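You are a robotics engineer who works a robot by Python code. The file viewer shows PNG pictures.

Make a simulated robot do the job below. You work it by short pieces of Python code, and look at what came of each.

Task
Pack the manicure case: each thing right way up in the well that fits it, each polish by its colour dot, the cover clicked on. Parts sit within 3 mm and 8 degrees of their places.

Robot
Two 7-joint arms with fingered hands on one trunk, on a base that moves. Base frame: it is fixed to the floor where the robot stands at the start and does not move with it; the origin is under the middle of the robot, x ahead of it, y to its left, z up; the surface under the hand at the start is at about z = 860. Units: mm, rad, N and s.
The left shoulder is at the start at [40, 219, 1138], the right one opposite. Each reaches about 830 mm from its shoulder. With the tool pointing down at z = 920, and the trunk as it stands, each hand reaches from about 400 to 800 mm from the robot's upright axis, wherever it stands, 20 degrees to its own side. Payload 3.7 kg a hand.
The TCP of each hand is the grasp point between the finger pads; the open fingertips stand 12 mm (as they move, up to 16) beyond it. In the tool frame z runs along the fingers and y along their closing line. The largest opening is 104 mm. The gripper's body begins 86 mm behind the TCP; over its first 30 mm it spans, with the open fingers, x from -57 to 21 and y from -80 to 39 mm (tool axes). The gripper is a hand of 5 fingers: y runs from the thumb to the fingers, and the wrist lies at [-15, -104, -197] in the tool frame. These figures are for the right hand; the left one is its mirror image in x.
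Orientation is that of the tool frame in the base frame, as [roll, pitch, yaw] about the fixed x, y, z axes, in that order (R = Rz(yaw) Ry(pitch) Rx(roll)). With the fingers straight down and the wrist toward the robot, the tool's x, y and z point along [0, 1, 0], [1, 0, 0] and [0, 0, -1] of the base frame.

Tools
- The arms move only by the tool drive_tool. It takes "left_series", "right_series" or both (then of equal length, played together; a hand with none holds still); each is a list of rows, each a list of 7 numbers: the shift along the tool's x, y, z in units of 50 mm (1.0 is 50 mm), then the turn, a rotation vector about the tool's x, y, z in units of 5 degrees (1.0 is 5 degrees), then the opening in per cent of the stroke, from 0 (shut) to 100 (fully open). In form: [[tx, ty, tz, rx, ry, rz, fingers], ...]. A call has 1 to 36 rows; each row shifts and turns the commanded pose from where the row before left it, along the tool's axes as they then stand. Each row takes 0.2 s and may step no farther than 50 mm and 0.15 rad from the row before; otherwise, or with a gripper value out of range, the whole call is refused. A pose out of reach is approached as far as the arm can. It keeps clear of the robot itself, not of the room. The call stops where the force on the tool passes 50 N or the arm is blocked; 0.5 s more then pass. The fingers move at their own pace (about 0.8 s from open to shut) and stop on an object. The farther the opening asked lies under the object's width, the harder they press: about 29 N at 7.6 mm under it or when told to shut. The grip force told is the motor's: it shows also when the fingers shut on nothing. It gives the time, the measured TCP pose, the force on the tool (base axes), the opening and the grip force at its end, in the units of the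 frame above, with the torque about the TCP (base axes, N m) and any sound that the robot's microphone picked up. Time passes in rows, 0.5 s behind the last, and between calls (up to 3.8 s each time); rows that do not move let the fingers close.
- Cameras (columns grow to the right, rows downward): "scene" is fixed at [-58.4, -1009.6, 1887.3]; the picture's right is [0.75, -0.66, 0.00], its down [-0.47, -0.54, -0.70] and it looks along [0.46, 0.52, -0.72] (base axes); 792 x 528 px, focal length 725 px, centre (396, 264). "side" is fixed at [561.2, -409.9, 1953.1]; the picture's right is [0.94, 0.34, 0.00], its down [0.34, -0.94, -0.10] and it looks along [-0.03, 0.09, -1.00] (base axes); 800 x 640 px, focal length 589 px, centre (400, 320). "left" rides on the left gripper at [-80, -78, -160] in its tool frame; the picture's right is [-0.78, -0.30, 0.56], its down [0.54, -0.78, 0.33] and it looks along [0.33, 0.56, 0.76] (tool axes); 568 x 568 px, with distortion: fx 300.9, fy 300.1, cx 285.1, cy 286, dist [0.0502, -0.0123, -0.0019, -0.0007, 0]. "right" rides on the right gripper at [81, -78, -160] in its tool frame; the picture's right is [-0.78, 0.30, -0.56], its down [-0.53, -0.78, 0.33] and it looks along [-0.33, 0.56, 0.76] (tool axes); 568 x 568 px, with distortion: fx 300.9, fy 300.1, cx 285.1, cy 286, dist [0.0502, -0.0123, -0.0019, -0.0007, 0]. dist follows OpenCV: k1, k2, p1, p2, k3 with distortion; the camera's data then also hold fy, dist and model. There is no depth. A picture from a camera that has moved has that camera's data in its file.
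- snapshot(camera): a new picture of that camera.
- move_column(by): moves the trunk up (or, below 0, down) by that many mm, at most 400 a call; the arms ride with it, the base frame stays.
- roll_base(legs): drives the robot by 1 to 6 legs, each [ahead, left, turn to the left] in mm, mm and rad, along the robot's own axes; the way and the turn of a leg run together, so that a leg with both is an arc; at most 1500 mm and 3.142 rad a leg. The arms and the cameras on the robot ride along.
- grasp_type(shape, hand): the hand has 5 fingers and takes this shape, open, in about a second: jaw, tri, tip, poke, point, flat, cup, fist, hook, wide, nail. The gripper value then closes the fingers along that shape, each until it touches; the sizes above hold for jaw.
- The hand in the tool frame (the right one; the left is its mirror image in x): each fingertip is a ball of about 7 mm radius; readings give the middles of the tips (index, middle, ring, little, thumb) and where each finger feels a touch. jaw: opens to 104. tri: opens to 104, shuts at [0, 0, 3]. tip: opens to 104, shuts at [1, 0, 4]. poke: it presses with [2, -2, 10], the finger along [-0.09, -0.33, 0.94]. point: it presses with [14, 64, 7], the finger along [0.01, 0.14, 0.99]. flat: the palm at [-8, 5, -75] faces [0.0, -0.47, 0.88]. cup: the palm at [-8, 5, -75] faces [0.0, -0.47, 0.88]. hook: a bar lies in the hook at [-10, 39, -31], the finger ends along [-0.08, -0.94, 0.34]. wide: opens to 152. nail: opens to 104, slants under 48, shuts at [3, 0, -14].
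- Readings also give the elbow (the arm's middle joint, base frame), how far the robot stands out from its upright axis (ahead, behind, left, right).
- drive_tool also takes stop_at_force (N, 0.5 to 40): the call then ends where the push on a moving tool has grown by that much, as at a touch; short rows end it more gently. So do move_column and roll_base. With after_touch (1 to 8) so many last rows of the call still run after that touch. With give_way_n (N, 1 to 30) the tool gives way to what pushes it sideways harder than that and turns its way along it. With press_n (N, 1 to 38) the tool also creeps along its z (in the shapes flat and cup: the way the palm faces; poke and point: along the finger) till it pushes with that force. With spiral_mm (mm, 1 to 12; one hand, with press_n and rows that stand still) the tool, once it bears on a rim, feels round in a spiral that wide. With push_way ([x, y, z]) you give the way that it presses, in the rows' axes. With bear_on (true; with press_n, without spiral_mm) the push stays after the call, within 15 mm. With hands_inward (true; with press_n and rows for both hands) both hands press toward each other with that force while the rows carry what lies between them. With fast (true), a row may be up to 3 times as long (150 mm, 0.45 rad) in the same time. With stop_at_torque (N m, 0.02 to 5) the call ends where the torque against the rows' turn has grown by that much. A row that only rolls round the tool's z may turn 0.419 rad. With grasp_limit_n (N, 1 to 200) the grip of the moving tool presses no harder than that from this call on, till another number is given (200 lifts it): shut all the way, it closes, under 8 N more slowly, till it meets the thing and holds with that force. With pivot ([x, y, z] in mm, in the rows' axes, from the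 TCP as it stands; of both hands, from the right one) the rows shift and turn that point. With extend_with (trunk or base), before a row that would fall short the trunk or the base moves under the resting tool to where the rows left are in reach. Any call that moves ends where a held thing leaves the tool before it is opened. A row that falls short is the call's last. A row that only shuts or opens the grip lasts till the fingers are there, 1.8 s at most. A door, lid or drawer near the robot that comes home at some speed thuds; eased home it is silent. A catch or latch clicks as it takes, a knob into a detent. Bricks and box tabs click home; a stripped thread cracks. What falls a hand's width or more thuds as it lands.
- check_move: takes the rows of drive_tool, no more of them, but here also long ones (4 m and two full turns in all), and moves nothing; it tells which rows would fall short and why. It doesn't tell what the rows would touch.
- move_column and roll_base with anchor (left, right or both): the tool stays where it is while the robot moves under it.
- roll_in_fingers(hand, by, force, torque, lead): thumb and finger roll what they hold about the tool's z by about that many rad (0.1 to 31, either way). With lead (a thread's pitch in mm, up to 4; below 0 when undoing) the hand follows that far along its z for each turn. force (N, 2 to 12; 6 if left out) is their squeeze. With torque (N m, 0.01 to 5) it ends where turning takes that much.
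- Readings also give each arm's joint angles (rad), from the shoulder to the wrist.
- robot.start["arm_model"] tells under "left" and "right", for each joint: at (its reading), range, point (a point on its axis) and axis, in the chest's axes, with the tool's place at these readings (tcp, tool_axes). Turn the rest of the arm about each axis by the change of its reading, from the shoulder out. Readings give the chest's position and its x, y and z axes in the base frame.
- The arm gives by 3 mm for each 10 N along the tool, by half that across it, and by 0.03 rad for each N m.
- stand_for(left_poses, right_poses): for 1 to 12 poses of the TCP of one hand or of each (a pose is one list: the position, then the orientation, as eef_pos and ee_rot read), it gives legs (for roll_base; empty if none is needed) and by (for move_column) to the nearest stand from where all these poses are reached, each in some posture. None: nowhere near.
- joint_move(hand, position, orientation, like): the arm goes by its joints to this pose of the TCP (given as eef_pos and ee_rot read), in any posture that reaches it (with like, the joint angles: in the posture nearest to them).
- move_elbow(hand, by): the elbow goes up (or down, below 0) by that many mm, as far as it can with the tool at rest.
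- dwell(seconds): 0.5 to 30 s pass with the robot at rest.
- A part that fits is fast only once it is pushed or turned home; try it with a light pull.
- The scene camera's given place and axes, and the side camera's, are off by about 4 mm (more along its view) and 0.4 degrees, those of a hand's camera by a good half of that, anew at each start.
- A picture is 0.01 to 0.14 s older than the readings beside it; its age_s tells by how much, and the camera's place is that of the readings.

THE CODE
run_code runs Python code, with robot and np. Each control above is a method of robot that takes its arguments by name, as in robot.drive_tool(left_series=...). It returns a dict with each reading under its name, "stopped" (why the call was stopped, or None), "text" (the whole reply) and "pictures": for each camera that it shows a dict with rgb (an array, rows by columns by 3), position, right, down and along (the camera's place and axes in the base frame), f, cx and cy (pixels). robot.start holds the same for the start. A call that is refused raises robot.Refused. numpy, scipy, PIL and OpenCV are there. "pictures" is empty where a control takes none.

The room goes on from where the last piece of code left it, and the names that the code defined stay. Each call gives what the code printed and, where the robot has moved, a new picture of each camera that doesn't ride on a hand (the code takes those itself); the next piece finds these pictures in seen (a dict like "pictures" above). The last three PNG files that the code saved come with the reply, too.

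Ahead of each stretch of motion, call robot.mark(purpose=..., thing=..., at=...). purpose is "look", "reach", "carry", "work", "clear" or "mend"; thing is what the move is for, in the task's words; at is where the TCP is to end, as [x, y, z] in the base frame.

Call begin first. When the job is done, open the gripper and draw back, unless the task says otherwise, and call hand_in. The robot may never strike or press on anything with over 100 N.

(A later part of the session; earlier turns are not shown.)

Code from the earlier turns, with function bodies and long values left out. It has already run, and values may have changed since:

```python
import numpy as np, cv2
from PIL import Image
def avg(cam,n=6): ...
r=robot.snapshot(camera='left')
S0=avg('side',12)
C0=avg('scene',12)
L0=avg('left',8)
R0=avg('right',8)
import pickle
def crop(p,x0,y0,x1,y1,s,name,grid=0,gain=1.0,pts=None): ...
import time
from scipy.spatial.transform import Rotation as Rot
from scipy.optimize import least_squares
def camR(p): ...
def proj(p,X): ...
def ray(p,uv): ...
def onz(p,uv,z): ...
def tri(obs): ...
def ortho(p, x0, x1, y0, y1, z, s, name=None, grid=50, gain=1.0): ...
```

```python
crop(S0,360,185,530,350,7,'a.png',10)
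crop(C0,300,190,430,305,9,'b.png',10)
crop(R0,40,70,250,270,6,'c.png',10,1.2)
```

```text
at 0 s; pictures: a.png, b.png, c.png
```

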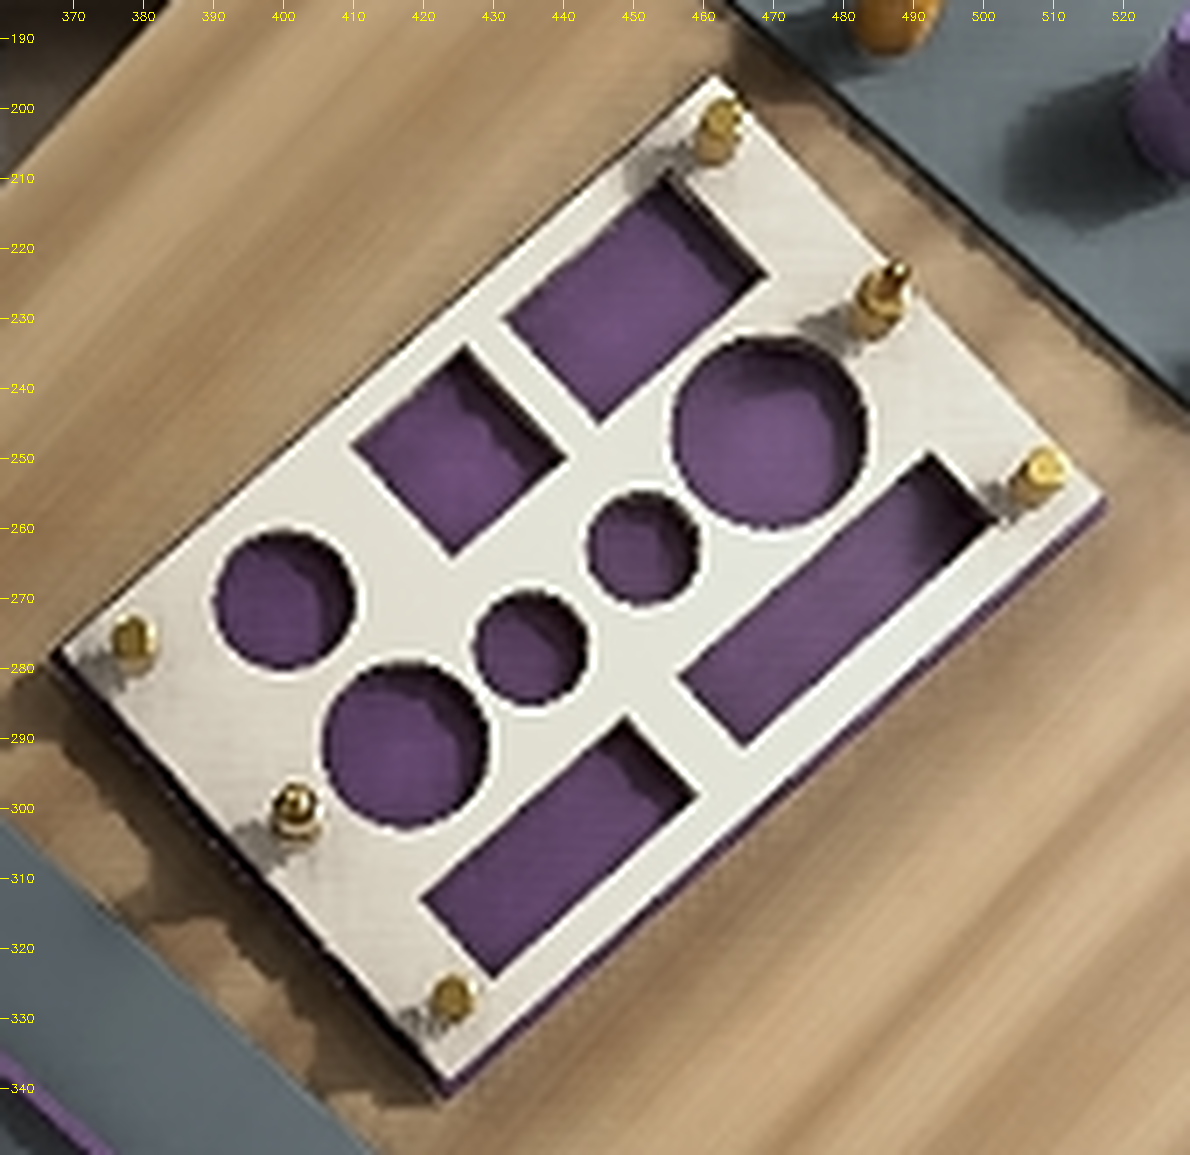

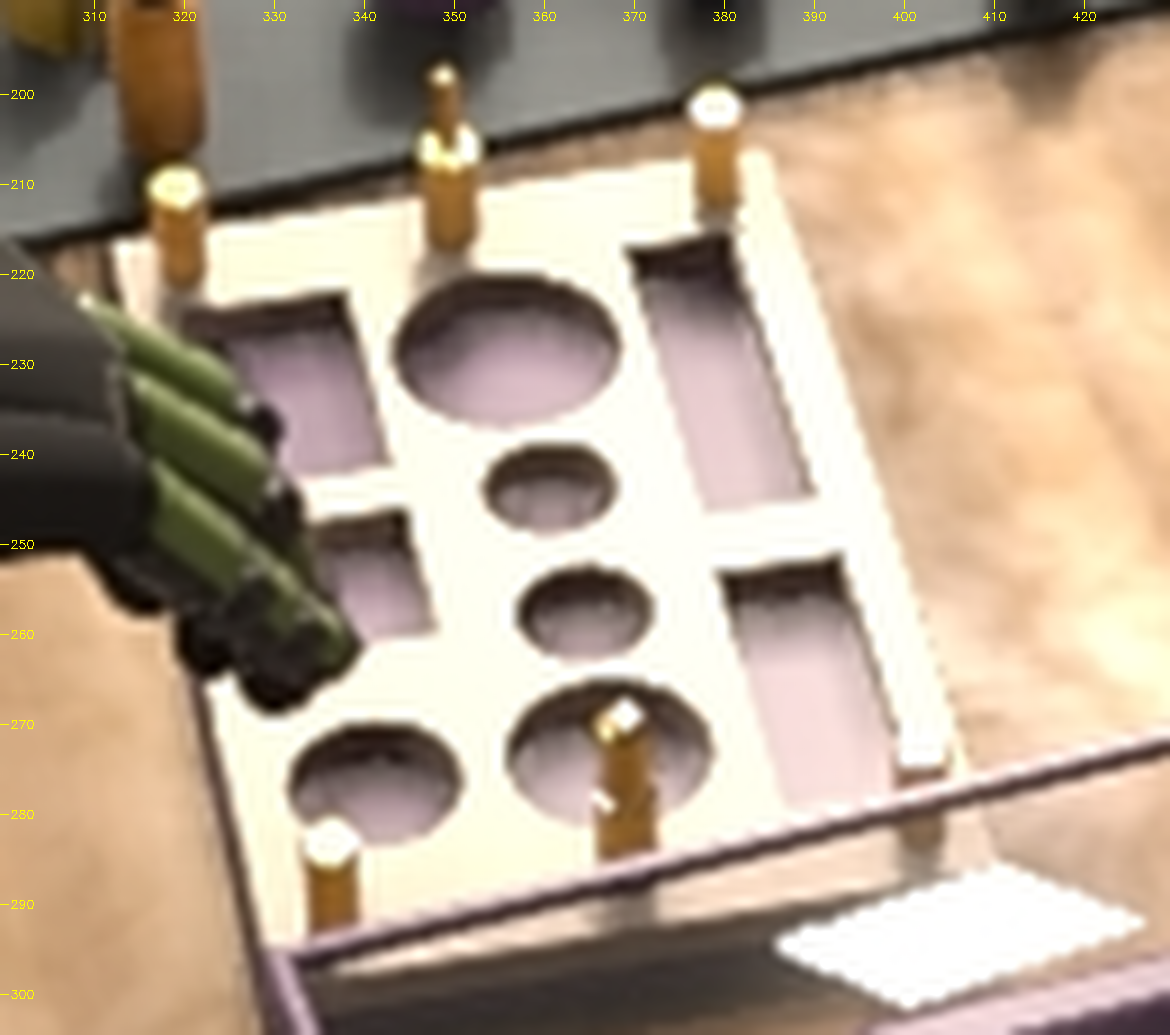

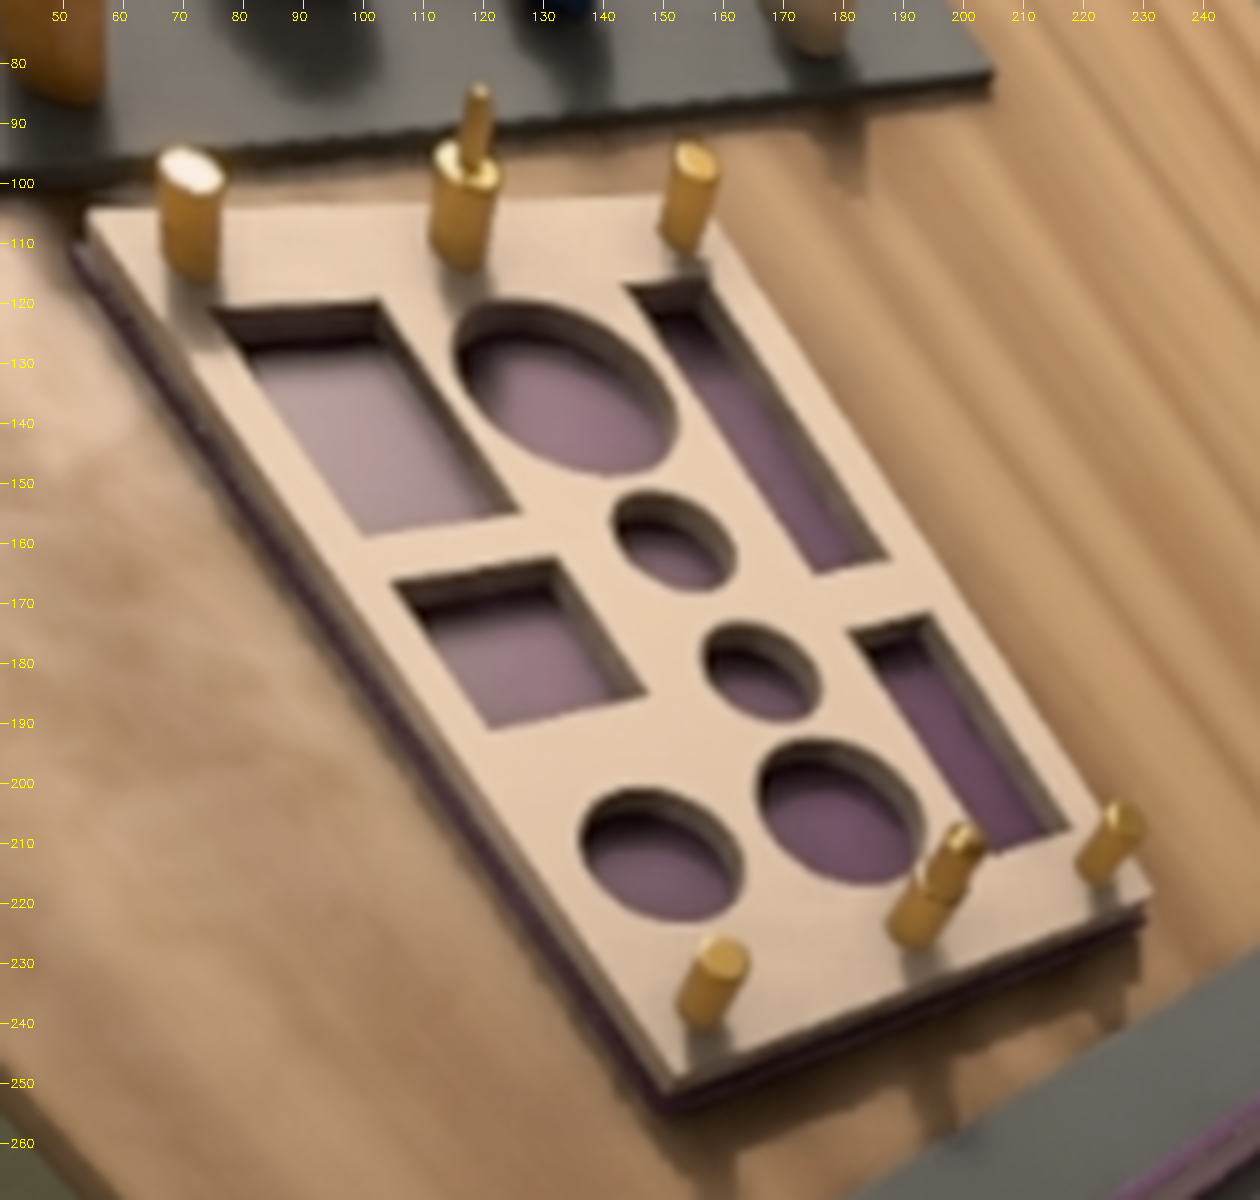

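```python
from scipy.ndimage import map_coordinates, gaussian_filter
def corr(p,c,extra=None):
    # c: 3 translation (camera axes, mm), 3 rotation (camera axes, deg)
    q=dict(p); R=camR(p); c=np.asarray(c,float)
    if extra is not None: c=c+extra
    q['position']=np.asarray(p['position'])+c[:3]@R
    R2=Rot.from_rotvec(np.radians(c[3:])).as_matrix().T@R
    q['right'],q['down'],q['along']=R2
    return q
def Rz(a): return np.array([[np.cos(a),-np.sin(a),0],[np.sin(a),np.cos(a),0],[0,0,1]])
def seg(A,B,n,m=0.12):
    A=np.array(A,float);B=np.array(B,float); t=np.linspace(m,1-m,n)[:,None]
    return A+(B-A)*t, np.tile((B-A)/np.linalg.norm(B-A),(n,1))
def cat(L): return np.concatenate([l[0] for l in L]),np.concatenate([l[1] for l in L])
def rect(a,b,la,lb,z=0,n=8,m=0.15):
    c=[(a-la/2,b-lb/2,z),(a+la/2,b-lb/2,z),(a+la/2,b+lb/2,z),(a-la/2,b+lb/2,z)]
    return cat([seg(c[i],c[(i+1)%4],n,m) for i in range(4)])
def circ(a,b,d,z=0,n=28):
    t=np.linspace(0,2*np.pi,n,endpoint=False)
    return np.stack([a+d/2*np.cos(t),b+d/2*np.sin(t),z+0*t],1),np.stack([-np.sin(t),np.cos(t),0*t],1)
def place(cur,fr):
    R=Rz(np.radians(fr[3])); return cur[0]@R.T+np.array(fr[:3]),cur[1]@R.T
def lin(p):
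    if '_f' not in p: p['_f']=gaussian_filter(p['rgb'].astype(np.float32),(0.4,0.4,0))
    return p['_f']
def measure(p,img,X,T,rng=3.0,thr=6):
    uv=proj(p,X); t=proj(p,X+T*0.5)-uv; t/=np.linalg.norm(t,axis=1,keepdims=True)+1e-9
    n=np.stack([-t[:,1],t[:,0]],1); st=0.2; s=np.arange(-rng-1,rng+1.01,st)
    prof=0
    for k in (-0.8,0,0.8):
        q=uv[:,None,:]+n[:,None,:]*s[None,:,None]+k*t[:,None,:]
        prof=prof+np.stack([map_coordinates(img[...,c],[q[...,1],q[...,0]],order=1,mode='nearest') for c in range(3)],-1)/3
    g=np.linalg.norm(prof[:,6:]-prof[:,:-6],axis=-1)/1.2; ss=s[3:-3]
    i=np.argmax(g*np.exp(-0.5*(ss/(rng*1.0))**2),1)
    out=np.zeros(len(X)); ok=np.zeros(len(X),bool)
    for j in range(len(X)):
        a=i[j]
        while a+1<len(ss) and g[j,a+1]>g[j,a]: a+=1
        while a>0 and g[j,a-1]>g[j,a]: a-=1
        lo=a;hi=a
        while lo>0 and g[j,lo-1]>0.6*g[j,a] and a-lo<6: lo-=1
        while hi<len(ss)-1 and g[j,hi+1]>0.6*g[j,a] and hi-a<6: hi+=1
        w=g[j,lo:hi+1]-0.6*g[j,a]+1e-9; out[j]=(w*ss[lo:hi+1]).sum()/w.sum(); ok[j]=g[j,a]>thr and abs(out[j])<rng
    H,W=img.shape[:2]
    ok&=(uv[:,0]>3)&(uv[:,0]<W-4)&(uv[:,1]>3)&(uv[:,1]<H-4)&(((X-p['position'])@p['along'])>20)
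    return uv+n*out[:,None],n,ok
def sp(x,y,x0,y0,s): return np.array([x/s+x0-.5,y/s+y0-.5])
# rough case points from the side picture
g=lambda x,y: onz(S0,sp(x,y,360,185,7),873)
c4=[g(715,74),g(1105,493),g(446,1080),g(60,651)]
print(np.array(c4)); cc=np.mean(c4,0); ax=(c4[0]-c4[3]+c4[1]-c4[2]); yaw=np.degrees(np.arctan2(ax[1],ax[0])); print(cc,yaw)
loc=lambda X:((X-cc)@Rz(np.radians(yaw)))[:2]
print([loc(c) for c in c4])
for nm,pts in dict(pum=[(668,170),(769,274),(600,424),(503,318)],tips=[(465,343),(568,457),(454,558),(351,445)],buf=[(930,450),(997,519),(745,747),(678,677)],brush=[(627,716),(698,795),(494,977),(421,899)]).items():
    l=np.array([loc(g(*q)) for q in pts]); print(nm,l.mean(0),np.ptp(l,axis=0))
for nm,q in dict(pads=(770,432,198),p1=(643,548,115),p2=(531,648,116),cream=(405,745,169),wax=(285,600,142)).items():
    print(nm,loc(g(q[0],q[1])),q[2]/7*1080/588.8)
print(tri([(S0,sp(698,795,360,185,7)),(R0,sp(933,611,40,70,6)),(C0,sp(845,553,300,190,9))]))
print(tri([(S0,sp(769,274,360,185,7)),(R0,sp(381,298,40,70,6)),(C0,sp(348,292,300,190,9))]))
```

```text
[[ 556.16  -50.22  873.  ]
 [ 691.43 -123.14  873.  ]
 [ 578.75 -329.91  873.  ]
 [ 444.32 -257.18  873.  ]]
[ 567.67 -190.11  873.  ] 61.512217871865005
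[array([117.47,  76.83]), array([117.9 , -76.83]), array([-117.58,  -76.42]), array([-117.78,   76.42])]
pum [60.47 45.98] [61.14 39.22]
tips [-2.62 46.05] [41.19 41.33]
buf [ 45.73 -50.36] [91.89 26.21]
brush [-53.83 -50.59] [73.25 28.16]
pads [62.5  -5.29] 51.882763975155285
p1 [16.17 -5.97] 30.13392857142857
p2 [-24.06  -6.12] 30.39596273291926
cream [-66.33  -3.2 ] 44.28377329192547
wax [-64.15  46.92] 37.20885093167702
(array([ 615.62, -239.61,  876.06]), [array([-0.7,  1.3]), array([-2.2,  1.8]), array([ 1. , -2.6])])
(array([ 587.24, -100.07,  874.75]), [array([-0.7,  1.1]), array([-2.8,  1.9]), array([ 1.4, -2.4])])
at 0 s; pictures: none, as the robot has not moved
```

```python
g=lambda x,y: onz(S0,sp(x,y,330,400,6),871)
t4=[g(622,27),g(968,352),g(456,922),g(107,592)]
tc=np.mean(t4,0); ax=(t4[0]-t4[3]+t4[1]-t4[2]); tyaw=np.degrees(np.arctan2(ax[1],ax[0])); print(tc,tyaw)
loc=lambda X:((X-tc)@Rz(np.radians(tyaw)))[:2]
print([loc(c) for c in t4])
M={'case':np.array([567.7,-190.1,874,61.5]),'case.out':np.array([235.5,153.2]),
 'case.pum':np.array([60.5,46,61,39]),'case.tips':np.array([-2.6,46,41,41]),'case.buf':np.array([45.7,-50.4,91.9,26]),'case.brush':np.array([-53.8,-50.5,73,28]),
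 'case.pads':np.array([62.5,-5.3,52]),'case.p1':np.array([16.2,-6,30]),'case.p2':np.array([-24,-6,30]),'case.cream':np.array([-66.3,-3.2,44.3]),'case.wax':np.array([-64.2,46.9,37.2]),
 'tray':np.r_[tc,tyaw],'tray.out':np.array([2*loc(t4[0])[0],2*loc(t4[0])[1]])}
for nm,q in dict(red=(615,206),green=(507,325),blue=(397,445),yellow=(287,568)).items(): M['tray.'+nm]=np.r_[loc(g(*q)),27.5,27.5]
for nm,q in dict(rem=(804,381,130),top=(691,517,99),oil=(590,628,76),dr=(554,152,42),dg=(446,271,42),db=(336,391,42),dy=(224,513,42),h1=(773,211,24),h2=(306,728,39)).items(): M['tray.'+nm]=np.r_[loc(g(*q[:2])),q[2]/6*1.834]
for nm,q in dict(s1=(503,728),s2=(447,789)).items(): M['tray.'+nm]=np.r_[loc(g(*q)),6,20]
for k in M: print(k,M[k])
def curves(M,grp):
    out={}
    for k,v in M.items():
        if not k.startswith(grp+'.'): continue
        if k.endswith('.out'): c=rect(0,0,v[0],v[1],n=24,m=0.05)
        elif len(v)==4: c=rect(*v,n=8,m=0.2)
        else: c=circ(*v,n=28 if v[2]>20 else 14)
        out[k]=place(c,M[grp])
    return out
CAL={k:np.zeros(6) for k in('side','scene','left','right')}
def cc_(p,cam,extra=None): return corr(p,CAL[cam],extra)
def draw(p,cur,box,s,name,gain=1.0,ok=None):
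    x0,y0,x1,y1=box; c=crop(p,x0,y0,x1,y1,s,None,10,gain)
    for k,(X,T) in cur.items():
        for q in proj(p,X):
            if np.all(np.abs(q)<5000): cv2.circle(c,(int((q[0]-x0+.5)*s*16),int((q[1]-y0+.5)*s*16)),24,(0,255,0),-1,cv2.LINE_AA,4)
    if name: Image.fromarray(c).save(name)
    return c
def both(M): return {**curves(M,'case'),**curves(M,'tray')}
draw(R0,both(M),(40,70,350,280),4,'a.png'); draw(L0,both(M),(370,110,568,290),5,'b.png'); draw(C0,both(M),(300,190,610,410),4,'c.png')
```

```text
[ 656.23 -568.32  871.  ] 66.92934978910209
[array([113.94,  70.91]), array([113.32, -70.91]), array([-113.18,  -70.66]), array([-114.08,   70.66])]
case [ 567.7 -190.1  874.    61.5]
case.out [235.5 153.2]
case.pum [60.5 46.  61.  39. ]
case.tips [-2.6 46.  41.  41. ]
case.buf [ 45.7 -50.4  91.9  26. ]
case.brush [-53.8 -50.5  73.   28. ]
case.pads [62.5 -5.3 52. ]
case.p1 [16.2 -6.  30. ]
case.p2 [-24  -6  30]
case.cream [-66.3  -3.2  44.3]
case.wax [-64.2  46.9  37.2]
tray [ 656.23 -568.32  871.     66.93]
tray.out [227.88 141.82]
tray.red [73.02 36.25 27.5  27.5 ]
tray.green [24.88 36.2  27.5  27.5 ]
tray.blue [-23.59  36.39  27.5   27.5 ]
tray.yellow [-72.38  35.99  27.5   27.5 ]
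tray.rem [ 73.43 -40.49  39.74]
tray.top [ 20.81 -42.55  30.26]
tray.oil [-23.63 -42.3   23.23]
tray.dr [72.34 60.66 12.84]
tray.dg [24.13 60.54 12.84]
tray.db [-24.4   60.66  12.84]
tray.dy [-73.45  60.81  12.84]
tray.h1 [104.37   0.25   7.34]
tray.h2 [-102.53    0.07   11.92]
tray.s1 [-62.63 -42.95   6.    20.  ]
tray.s2 [-86.92 -42.71   6.    20.  ]
at 0 s; pictures: a.png, b.png, c.png
```

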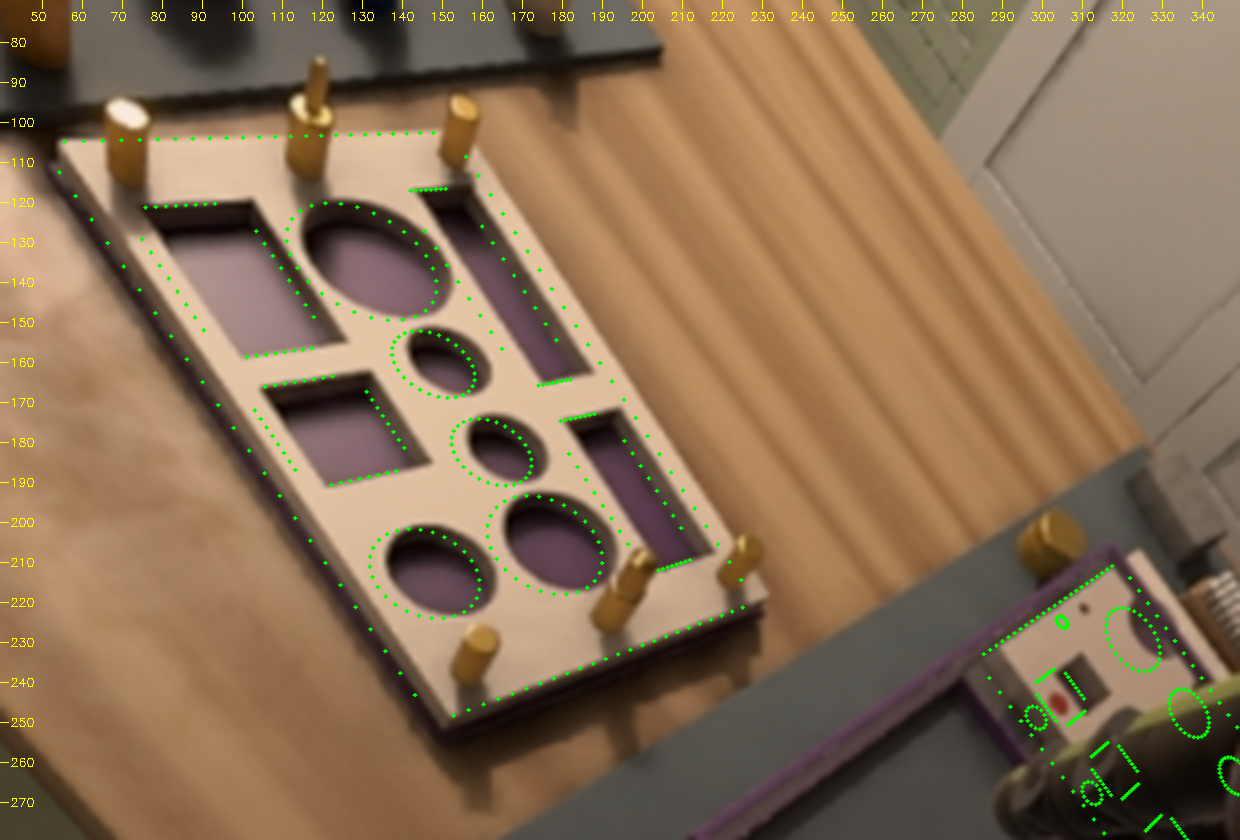

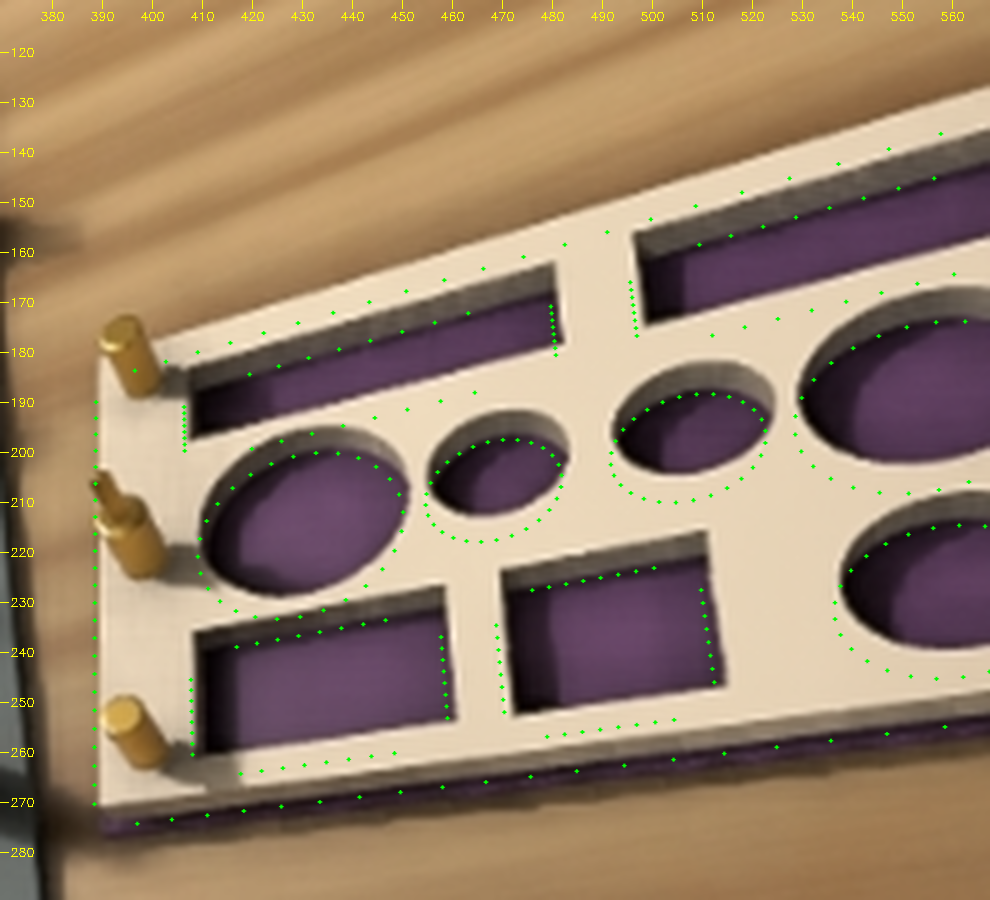

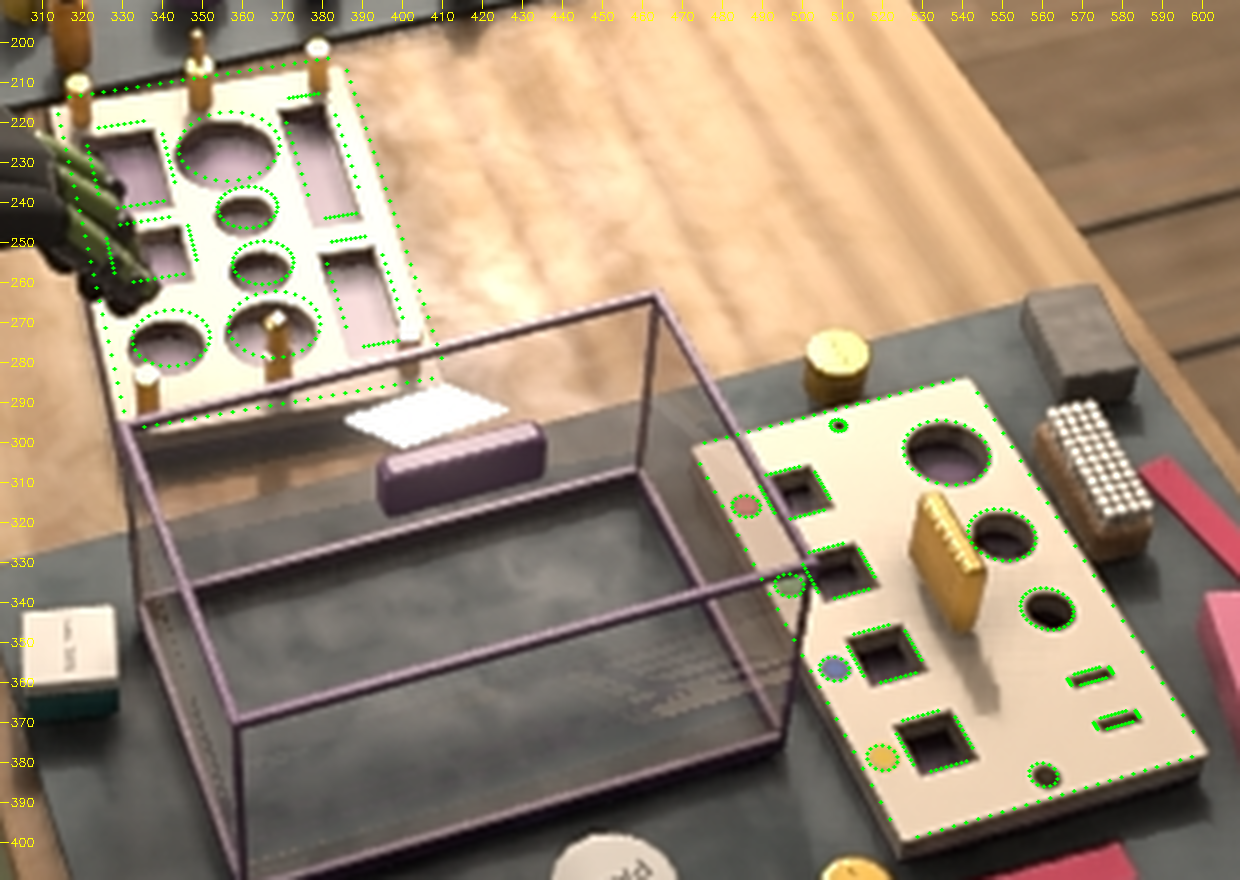

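```python
s_=lambda x,y:('side',sp(x,y,360,185,7)); c_=lambda x,y:('scene',sp(x,y,300,190,9)); r_=lambda x,y:('right',sp(x,y,40,70,6)); l_=lambda x,y:('left',sp(x,y,370,110,5))
s2=lambda x,y:('side',sp(x,y,330,400,6)); c2=lambda x,y:('scene',sp(x,y,480,250,6)); r2=lambda x,y:('right',sp(x,y,40,70,4))
pts=[[s_(769,274),c_(348,292),r_(381,298),l_(194,631)],[s_(600,424),c_(390,466),r_(524,514),l_(445,584)],[s_(503,318),r_(363,538),l_(457,720)],[s_(668,170),r_(209,309),l_(194,758)],
[s_(568,457),c_(407,509),r_(558,555),l_(500,569)],[s_(454,558),c_(438,633),r_(649,693),l_(708,530)],[s_(351,445),r_(490,731),l_(727,685)],[s_(465,343),r_(388,582),l_(512,716)],
[s_(930,450),c_(625,247),r_(622,285),l_(189,440)],[s_(745,747),c_(816,497),r_(892,560),l_(555,261)],[s_(678,677),r_(815,576),l_(564,343)],
[s_(698,795),c_(845,553),r_(933,611),l_(633,232)],[s_(627,716),c_(717,570),r_(845,630),l_(646,326)],[s_(494,977),r_(1073,829)],
[s2(554,152),c2(39,398),r2(1058,704)],[s2(773,211),c2(179,278),r2(1084,608)],[s2(224,513),c2(245,776)],[s2(336,391),c2(173,642)],[s2(306,728),c2(490,805)],[s2(456,922),c2(733,769)],[s2(968,352),c2(373,205)]]
V0={'side':S0,'scene':C0,'left':L0,'right':R0}
SIG={'side':np.array([3,3,6,.3,.3,.3]),'scene':np.array([3,3,6,.3,.3,.3]),'left':np.array([1.7,1.7,3,.18,.18,.18]),'right':np.array([1.7,1.7,3,.18,.18,.18])}
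names=list(V0)
X0=np.array([tri([(V0[c],uv) for c,uv in o])[0] for o in pts])
def f(x):
    cs={n:corr(V0[n],x[6*i:6*i+6]) for i,n in enumerate(names)}; X=x[24:].reshape(-1,3)
    r=[(proj(cs[c],X[i])-uv)/0.4 for i,o in enumerate(pts) for c,uv in o]
    r+=[x[6*i:6*i+6]/SIG[n] for i,n in enumerate(names)]
    r+=[(X[:14,2]-X[:14,2].mean())/.1,(X[14:,2]-X[14:,2].mean())/.1]
    return np.concatenate(r)
s=least_squares(f,np.r_[np.zeros(24),X0.ravel()],loss='soft_l1')
for i,n in enumerate(names): CAL[n]=s.x[6*i:6*i+6].copy(); print(n,CAL[n])
X=s.x[24:].reshape(-1,3); print(X[[0,14]], np.abs(s.fun).max(), s.fun.std())
# re-initialise the frames from the corrected side camera
Sc=cc_(S0,'side')
for grp,z in (('case',X[0,2]),('tray',X[14,2])):
    M[grp][:3]=onz(Sc,proj(S0,M[grp][:3]),z)
print(M['case'],M['tray'])
```

```text
side [ 0.27  0.86 -6.07 -0.17  0.04 -0.03]
scene [ 1.   -0.77  5.53  0.28  0.19 -0.2 ]
left [ 0.45  0.57  0.34 -0.03  0.02  0.  ]
right [-0.04 -0.03 -1.18 -0.08 -0.04  0.1 ]
[[ 590.24 -101.48  878.16]
 [ 630.92 -481.12  885.06]] 1.0136691493062955 0.37391773413407464
[ 570.18 -193.83  878.16   61.5 ] [ 658.22 -571.15  885.06   66.93]
at 0 s; pictures: none, as the robot has not moved
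```

```python
Sc=cc_(S0,'side'); Cc=cc_(C0,'scene')
tb=[tri([(Sc,(709,296)),(Cc,(487,135.5))]),tri([(Sc,(428,626)),(Cc,(682,404))])]; print(tb)
for z in (860,):
    print(onz(Sc,np.array([(471,93),(709,296),(428,626),(186.5,401)]),z))
    print(onz(Sc,np.array([(498,134),(632.5,251),(590.5,297),(457,178)]),z+3))
    print(onz(Sc,np.array([(322,268),(547.5,470.5),(427,611),(200,399)]),z+3))
def mk(pts):
    pts=np.array(pts); c=pts.mean(0); ax=pts[1]-pts[0]+pts[2]-pts[3]; y=np.degrees(np.arctan2(ax[1],ax[0])); l=(pts-c)@Rz(np.radians(y))
    return np.r_[c,y],2*np.abs(l[:,:2]).mean(0)
M['table'],M['table.out']=mk(onz(Sc,np.array([(471,93),(709,296),(428,626),(186.5,401)]),860))
M['mat1'],M['mat1.out']=mk(onz(Sc,np.array([(498,134),(632.5,251),(590.5,297),(457,178)]),864))
M['mat2'],M['mat2.out']=mk(onz(Sc,np.array([(322,268),(547.5,470.5),(427,611),(200,399)]),864))
for k in ('table','mat1','mat2'): print(M[k],M[k+'.out'])
def allc(M,gs): 
    o={}
    for g_ in gs: o.update(curves(M,g_))
    return o
G=['case','tray','table','mat1','mat2']
draw(cc_(R0,'right'),allc(M,G),(0,0,400,530),2.4,'a.png'); draw(cc_(L0,'left'),allc(M,G),(280,0,568,400),3,'b.png'); draw(Cc,allc(M,G),(220,120,700,528),2.7,'c.png')
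```

```text
[(array([1063.48,  -73.54,  855.64]), [array([0.2, 0.4]), array([-0.4,  0. ])]), (array([ 762.21, -815.29,  852.66]), [array([-0.3, -0.9]), array([ 1. , -0.1])])]
[[ 508.59  150.08  860.  ]
 [1060.83  -74.24  860.  ]
 [ 762.   -813.93  860.  ]
 [ 208.19 -589.54  860.  ]]
[[ 584.7    88.4   863.  ]
 [ 898.22  -42.05  863.  ]
 [ 850.67 -152.37  863.  ]
 [ 539.13  -20.65  863.  ]]
[[ 357.27 -271.52  863.  ]
 [ 875.84 -482.76  863.  ]
 [ 751.18 -789.26  863.  ]
 [ 231.24 -577.21  863.  ]]
[ 634.9  -331.91  860.    -22.08] [596.8  798.04]
[718.04 -32.02 864.   -22.75] [338.6  119.05]
[ 553.89 -530.08  864.    -22.17] [560.22 330.46]
at 0 s; pictures: a.png, b.png, c.png
```

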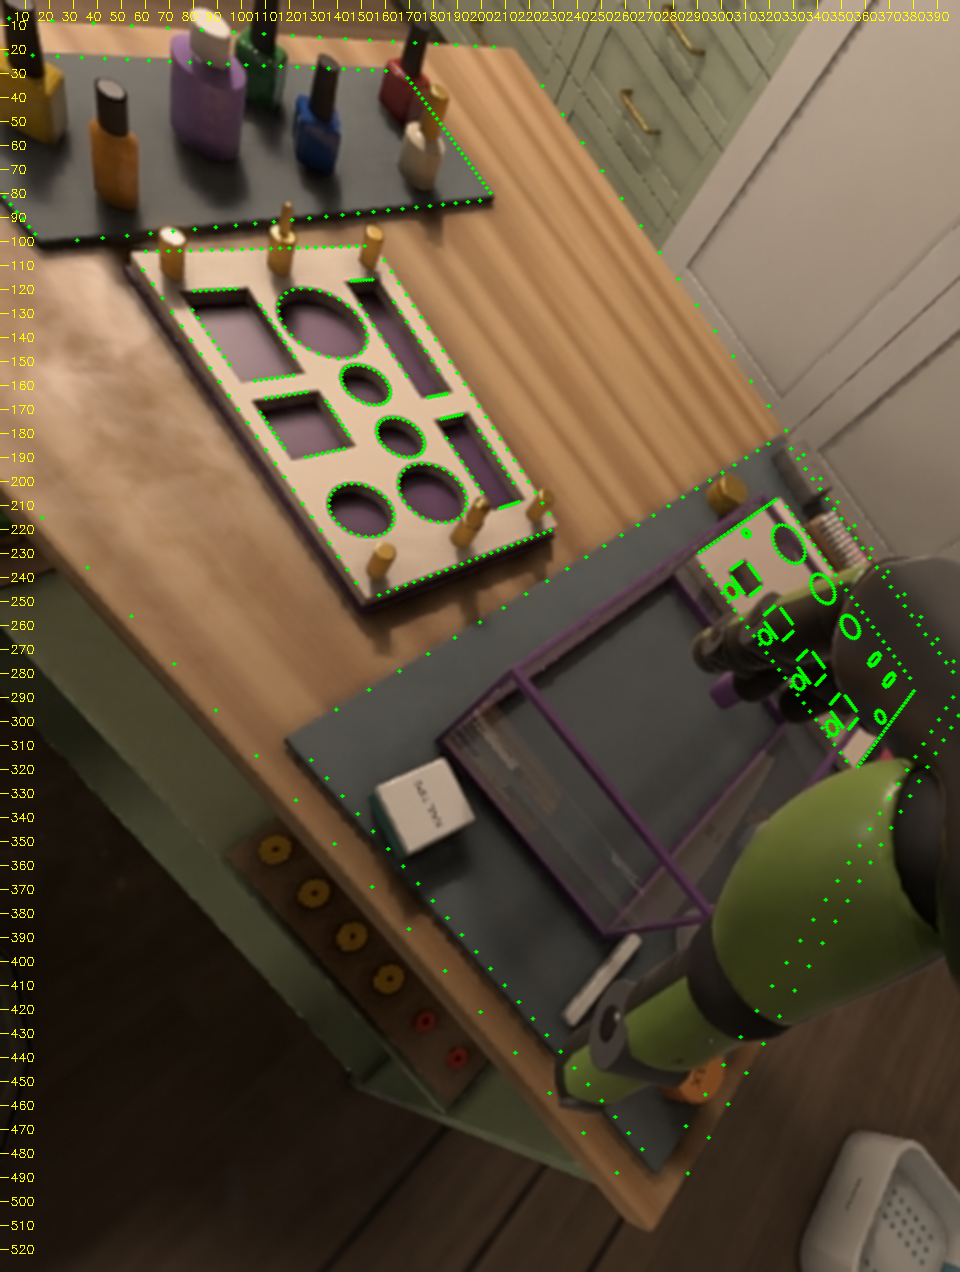

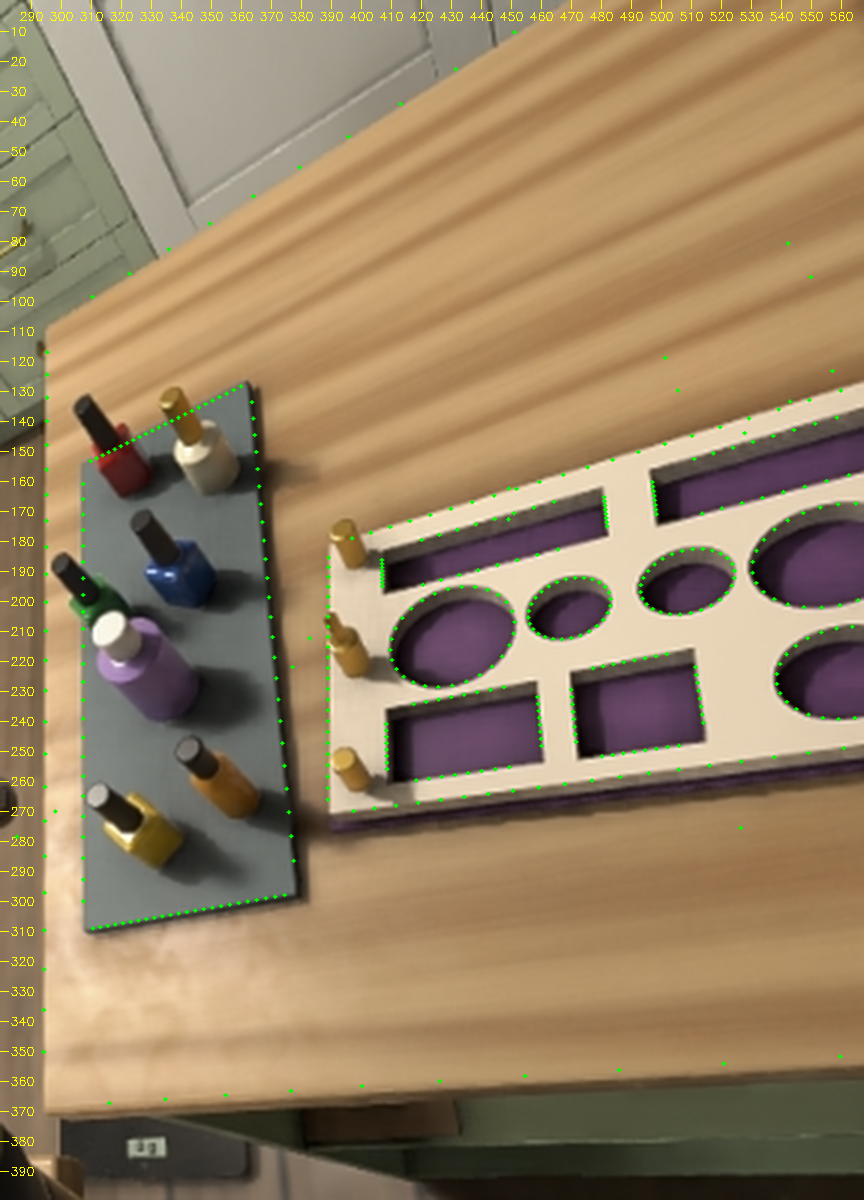

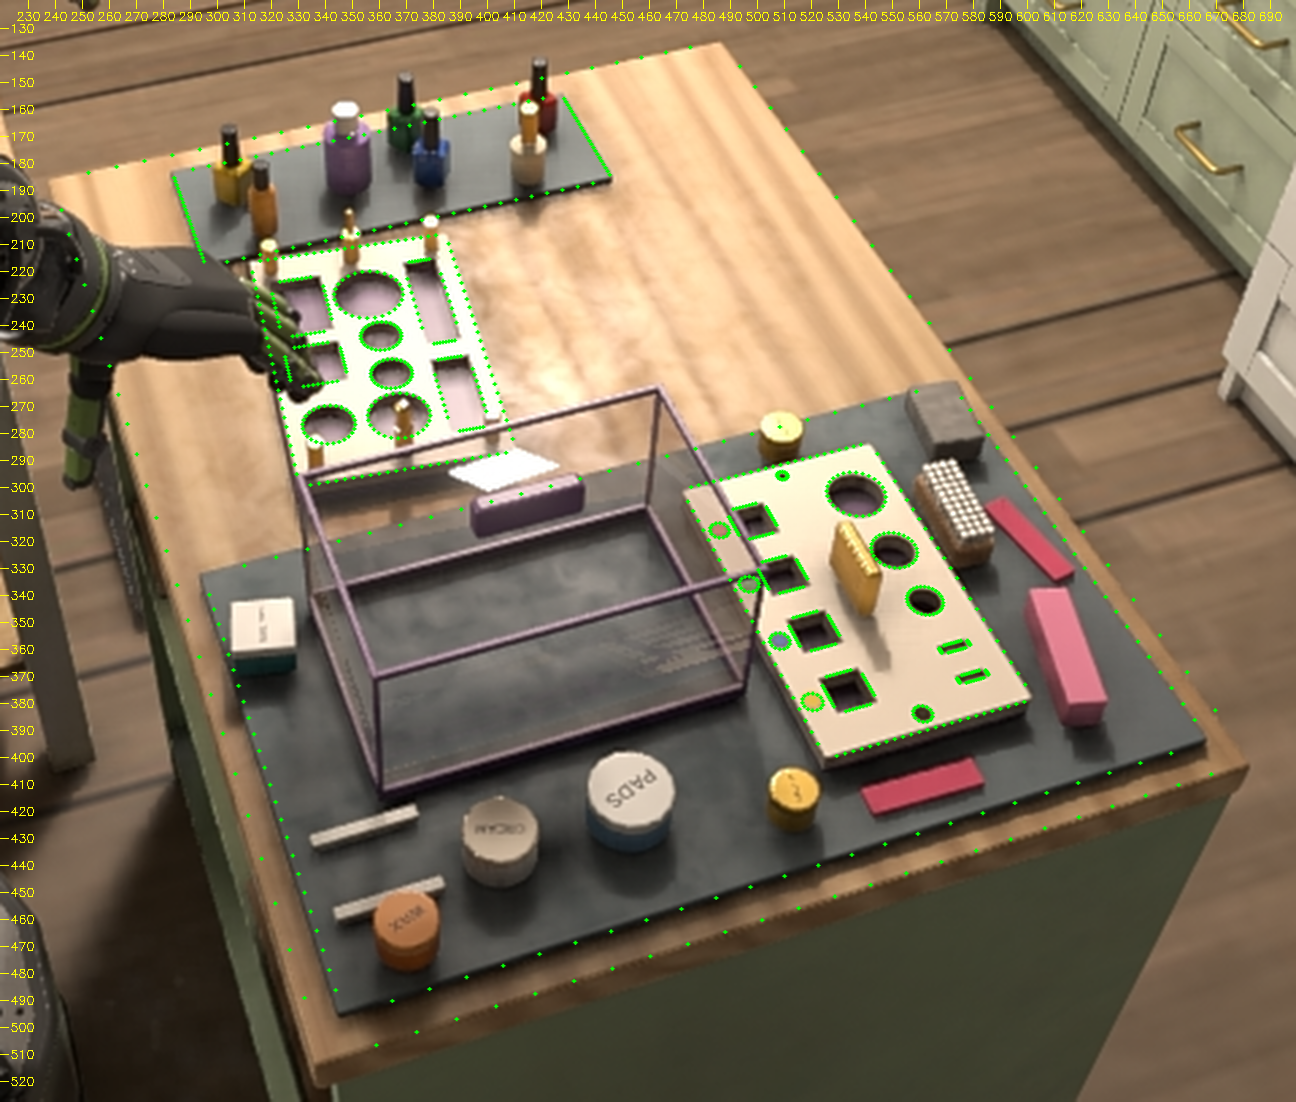

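```python
VIEWS=[dict(p=S0,cam='side',g=['case','tray','mat1','mat2','table'],x=np.zeros(6)),dict(p=C0,cam='scene',g=['case','tray','mat1','mat2','table'],x=np.zeros(6)),
       dict(p=L0,cam='left',g=['case','mat1'],x=np.zeros(6)),dict(p=R0,cam='right',g=['case','mat1','mat2','tray'],x=np.zeros(6),skip=['tray.green','tray.blue','tray.yellow','tray.dg','tray.db','tray.dy','tray.top','tray.oil','tray.s1','tray.s2','tray.h2','tray.out','tray.rem'])]
XS=np.array([.3,.3,.3,.05,.05,.05])
def vp(v): return corr(v['p'],CAL[v['cam']],v['x'])
def ba(views,free,rngs=(3,2,1.5),cams=('side','scene','left','right'),verbose=True,prior=None):
    for rng in rngs:
        obs=[]
        for v in views:
            cur=allc(M,v['g']); p=vp(v); img=lin(v['p']); o=[]
            for k,(X,T) in cur.items():
                if k in v.get('skip',[]): continue
                q,n,ok=measure(p,img,X,T,rng)
                if 'mask' in v: 
                    uv=np.clip(np.round(q).astype(int),0,[img.shape[1]-1,img.shape[0]-1]); ok&=v['mask'][uv[:,1],uv[:,0]]
                if k.startswith(('case','tray')) and k.split('.')[1] not in('dr','dg','db','dy'):
                    a=np.stack([map_coordinates(img[...,c],[(q+2*n)[:,1],(q+2*n)[:,0]],order=1,mode='nearest') for c in range(3)],-1)
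                    b=np.stack([map_coordinates(img[...,c],[(q-2*n)[:,1],(q-2*n)[:,0]],order=1,mode='nearest') for c in range(3)],-1)
                    hi=np.where((a.sum(1)>b.sum(1))[:,None],a,b); ok&=(hi.min(1)>95)&(hi[:,2]>0.62*hi[:,0])
                if ok.sum()>2: o.append((k,q[ok],n[ok],ok))
            obs.append(o)
        hv=[v for v in views if v['cam'] in('left','right')]
        x0=np.concatenate([M[k] for k in free]+[CAL[c] for c in cams]+[v['x'] for v in hv]); M0={k:M[k].copy() for k in free}
        def unpack(x):
            i=0
            for k in free: n=len(M[k]); M[k]=x[i:i+n].copy(); i+=n
            for c in cams: CAL[c]=x[i:i+6].copy(); i+=6
            for v in hv: v['x']=x[i:i+6].copy(); i+=6
        gs=sorted({g_ for v in views for g_ in v['g']})
        def res(x,split=False):
            unpack(x); cur=allc(M,gs); r=[]
            for v,o in zip(views,obs):
                if not o: r.append(np.zeros(0)); continue
                p=vp(v); X=np.concatenate([cur[k][0][ok] for k,q,n,ok in o]); q=np.concatenate([a[1] for a in o]); n=np.concatenate([a[2] for a in o])
                r.append(((proj(p,X)-q)*n).sum(1))
            if split: return r
            r=np.concatenate(r)/0.25; r=np.sign(r)*np.sqrt(np.log1p(r*r))*0.5
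            pr=[CAL[c]/SIG[c] for c in cams]+[v['x']/XS for v in hv]+[(M[k]-M0[k])/5 for k in free]
            if prior: pr.append(prior())
            return np.concatenate([r]+pr)
        s=least_squares(res,x0,max_nfev=12,diff_step=None,x_scale='jac'); r=res(s.x,True)
    if verbose:
        print('med |r|',[(v['cam'],len(a),round(float(np.median(np.abs(a))),2)) for v,a in zip(views,r) if len(a)])
        for c in cams: print(c,CAL[c])
    return s
t=time.time(); s=ba(VIEWS,list(M),prior=lambda:np.array([(M['mat1'][2]-M['mat2'][2])/0.3])); print(time.time()-t)
for k in M: print(k,M[k])
```

```text
med |r| [('side', 1098, 0.07), ('scene', 1026, 0.11), ('left', 378, 0.12), ('right', 513, 0.07)]
side [ 0.15  0.61 -5.34 -0.19  0.09 -0.08]
scene [ 0.07  0.61  6.3   0.34  0.24 -0.31]
left [-0.34  0.07 -1.31 -0.09 -0.01  0.03]
right [-0.12  0.28  0.74  0.01 -0.08  0.16]
49.710015296936035
case [ 571.03 -194.1   877.85   61.59]
case.out [234.38 154.  ]
case.pum [60.29 46.44 61.38 39.41]
case.tips [-2.97 46.45 41.14 41.3 ]
case.buf [ 45.33 -50.25  91.36  26.11]
case.brush [-54.14 -50.27  73.22  29.21]
case.pads [62.4  -4.91 53.  ]
case.p1 [16.14 -5.94 30.8 ]
case.p2 [-24.13  -5.95  30.82]
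case.cream [-66.18  -2.95  44.71]
case.wax [-64.27  47.38  37.76]
tray [ 659.32 -570.95  884.14   66.98]
tray.out [225.82 141.27]
tray.red [72.5  36.36 26.74 27.18]
tray.green [24.33 36.26 26.44 27.12]
tray.blue [-23.7   36.18  26.22  26.9 ]
tray.yellow [-72.26  36.05  26.72  26.9 ]
tray.rem [ 72.47 -40.19  38.55]
tray.top [ 20.3  -42.15  28.59]
tray.oil [-23.84 -42.34  21.19]
tray.dr [72.14 60.26 12.24]
tray.dg [23.92 60.09 12.4 ]
tray.db [-24.26  60.14  12.21]
tray.dy [-72.91  60.17  12.64]
tray.h1 [103.71   0.15   6.06]
tray.h2 [-102.41   -0.17   11.24]
tray.s1 [-62.02 -42.38   5.29  19.06]
tray.s2 [-86.25 -42.44   5.58  19.1 ]
table [ 634.1  -330.    857.94  -22.18]
table.out [600.58 800.37]
mat1 [718.57 -31.21 865.32 -22.59]
mat1.out [341.92 119.12]
mat2 [ 553.72 -528.44  865.29  -22.18]
mat2.out [562.74 330.15]
at 0 s; pictures: none, as the robot has not moved
```

```python
Sc=cc_(S0,'side'); Cc=cc_(C0,'scene'); Lc=vp(VIEWS[2]); Rc=vp(VIEWS[3])
crop(S0,190,280,350,470,6,'a.png',10,1.2)
crop(S0,470,135,635,290,7,'b.png',10,1.2)
crop(C0,280,130,450,225,7,'c.png',10,1.2)
```

```text
at 0 s; pictures: a.png, b.png, c.png
```

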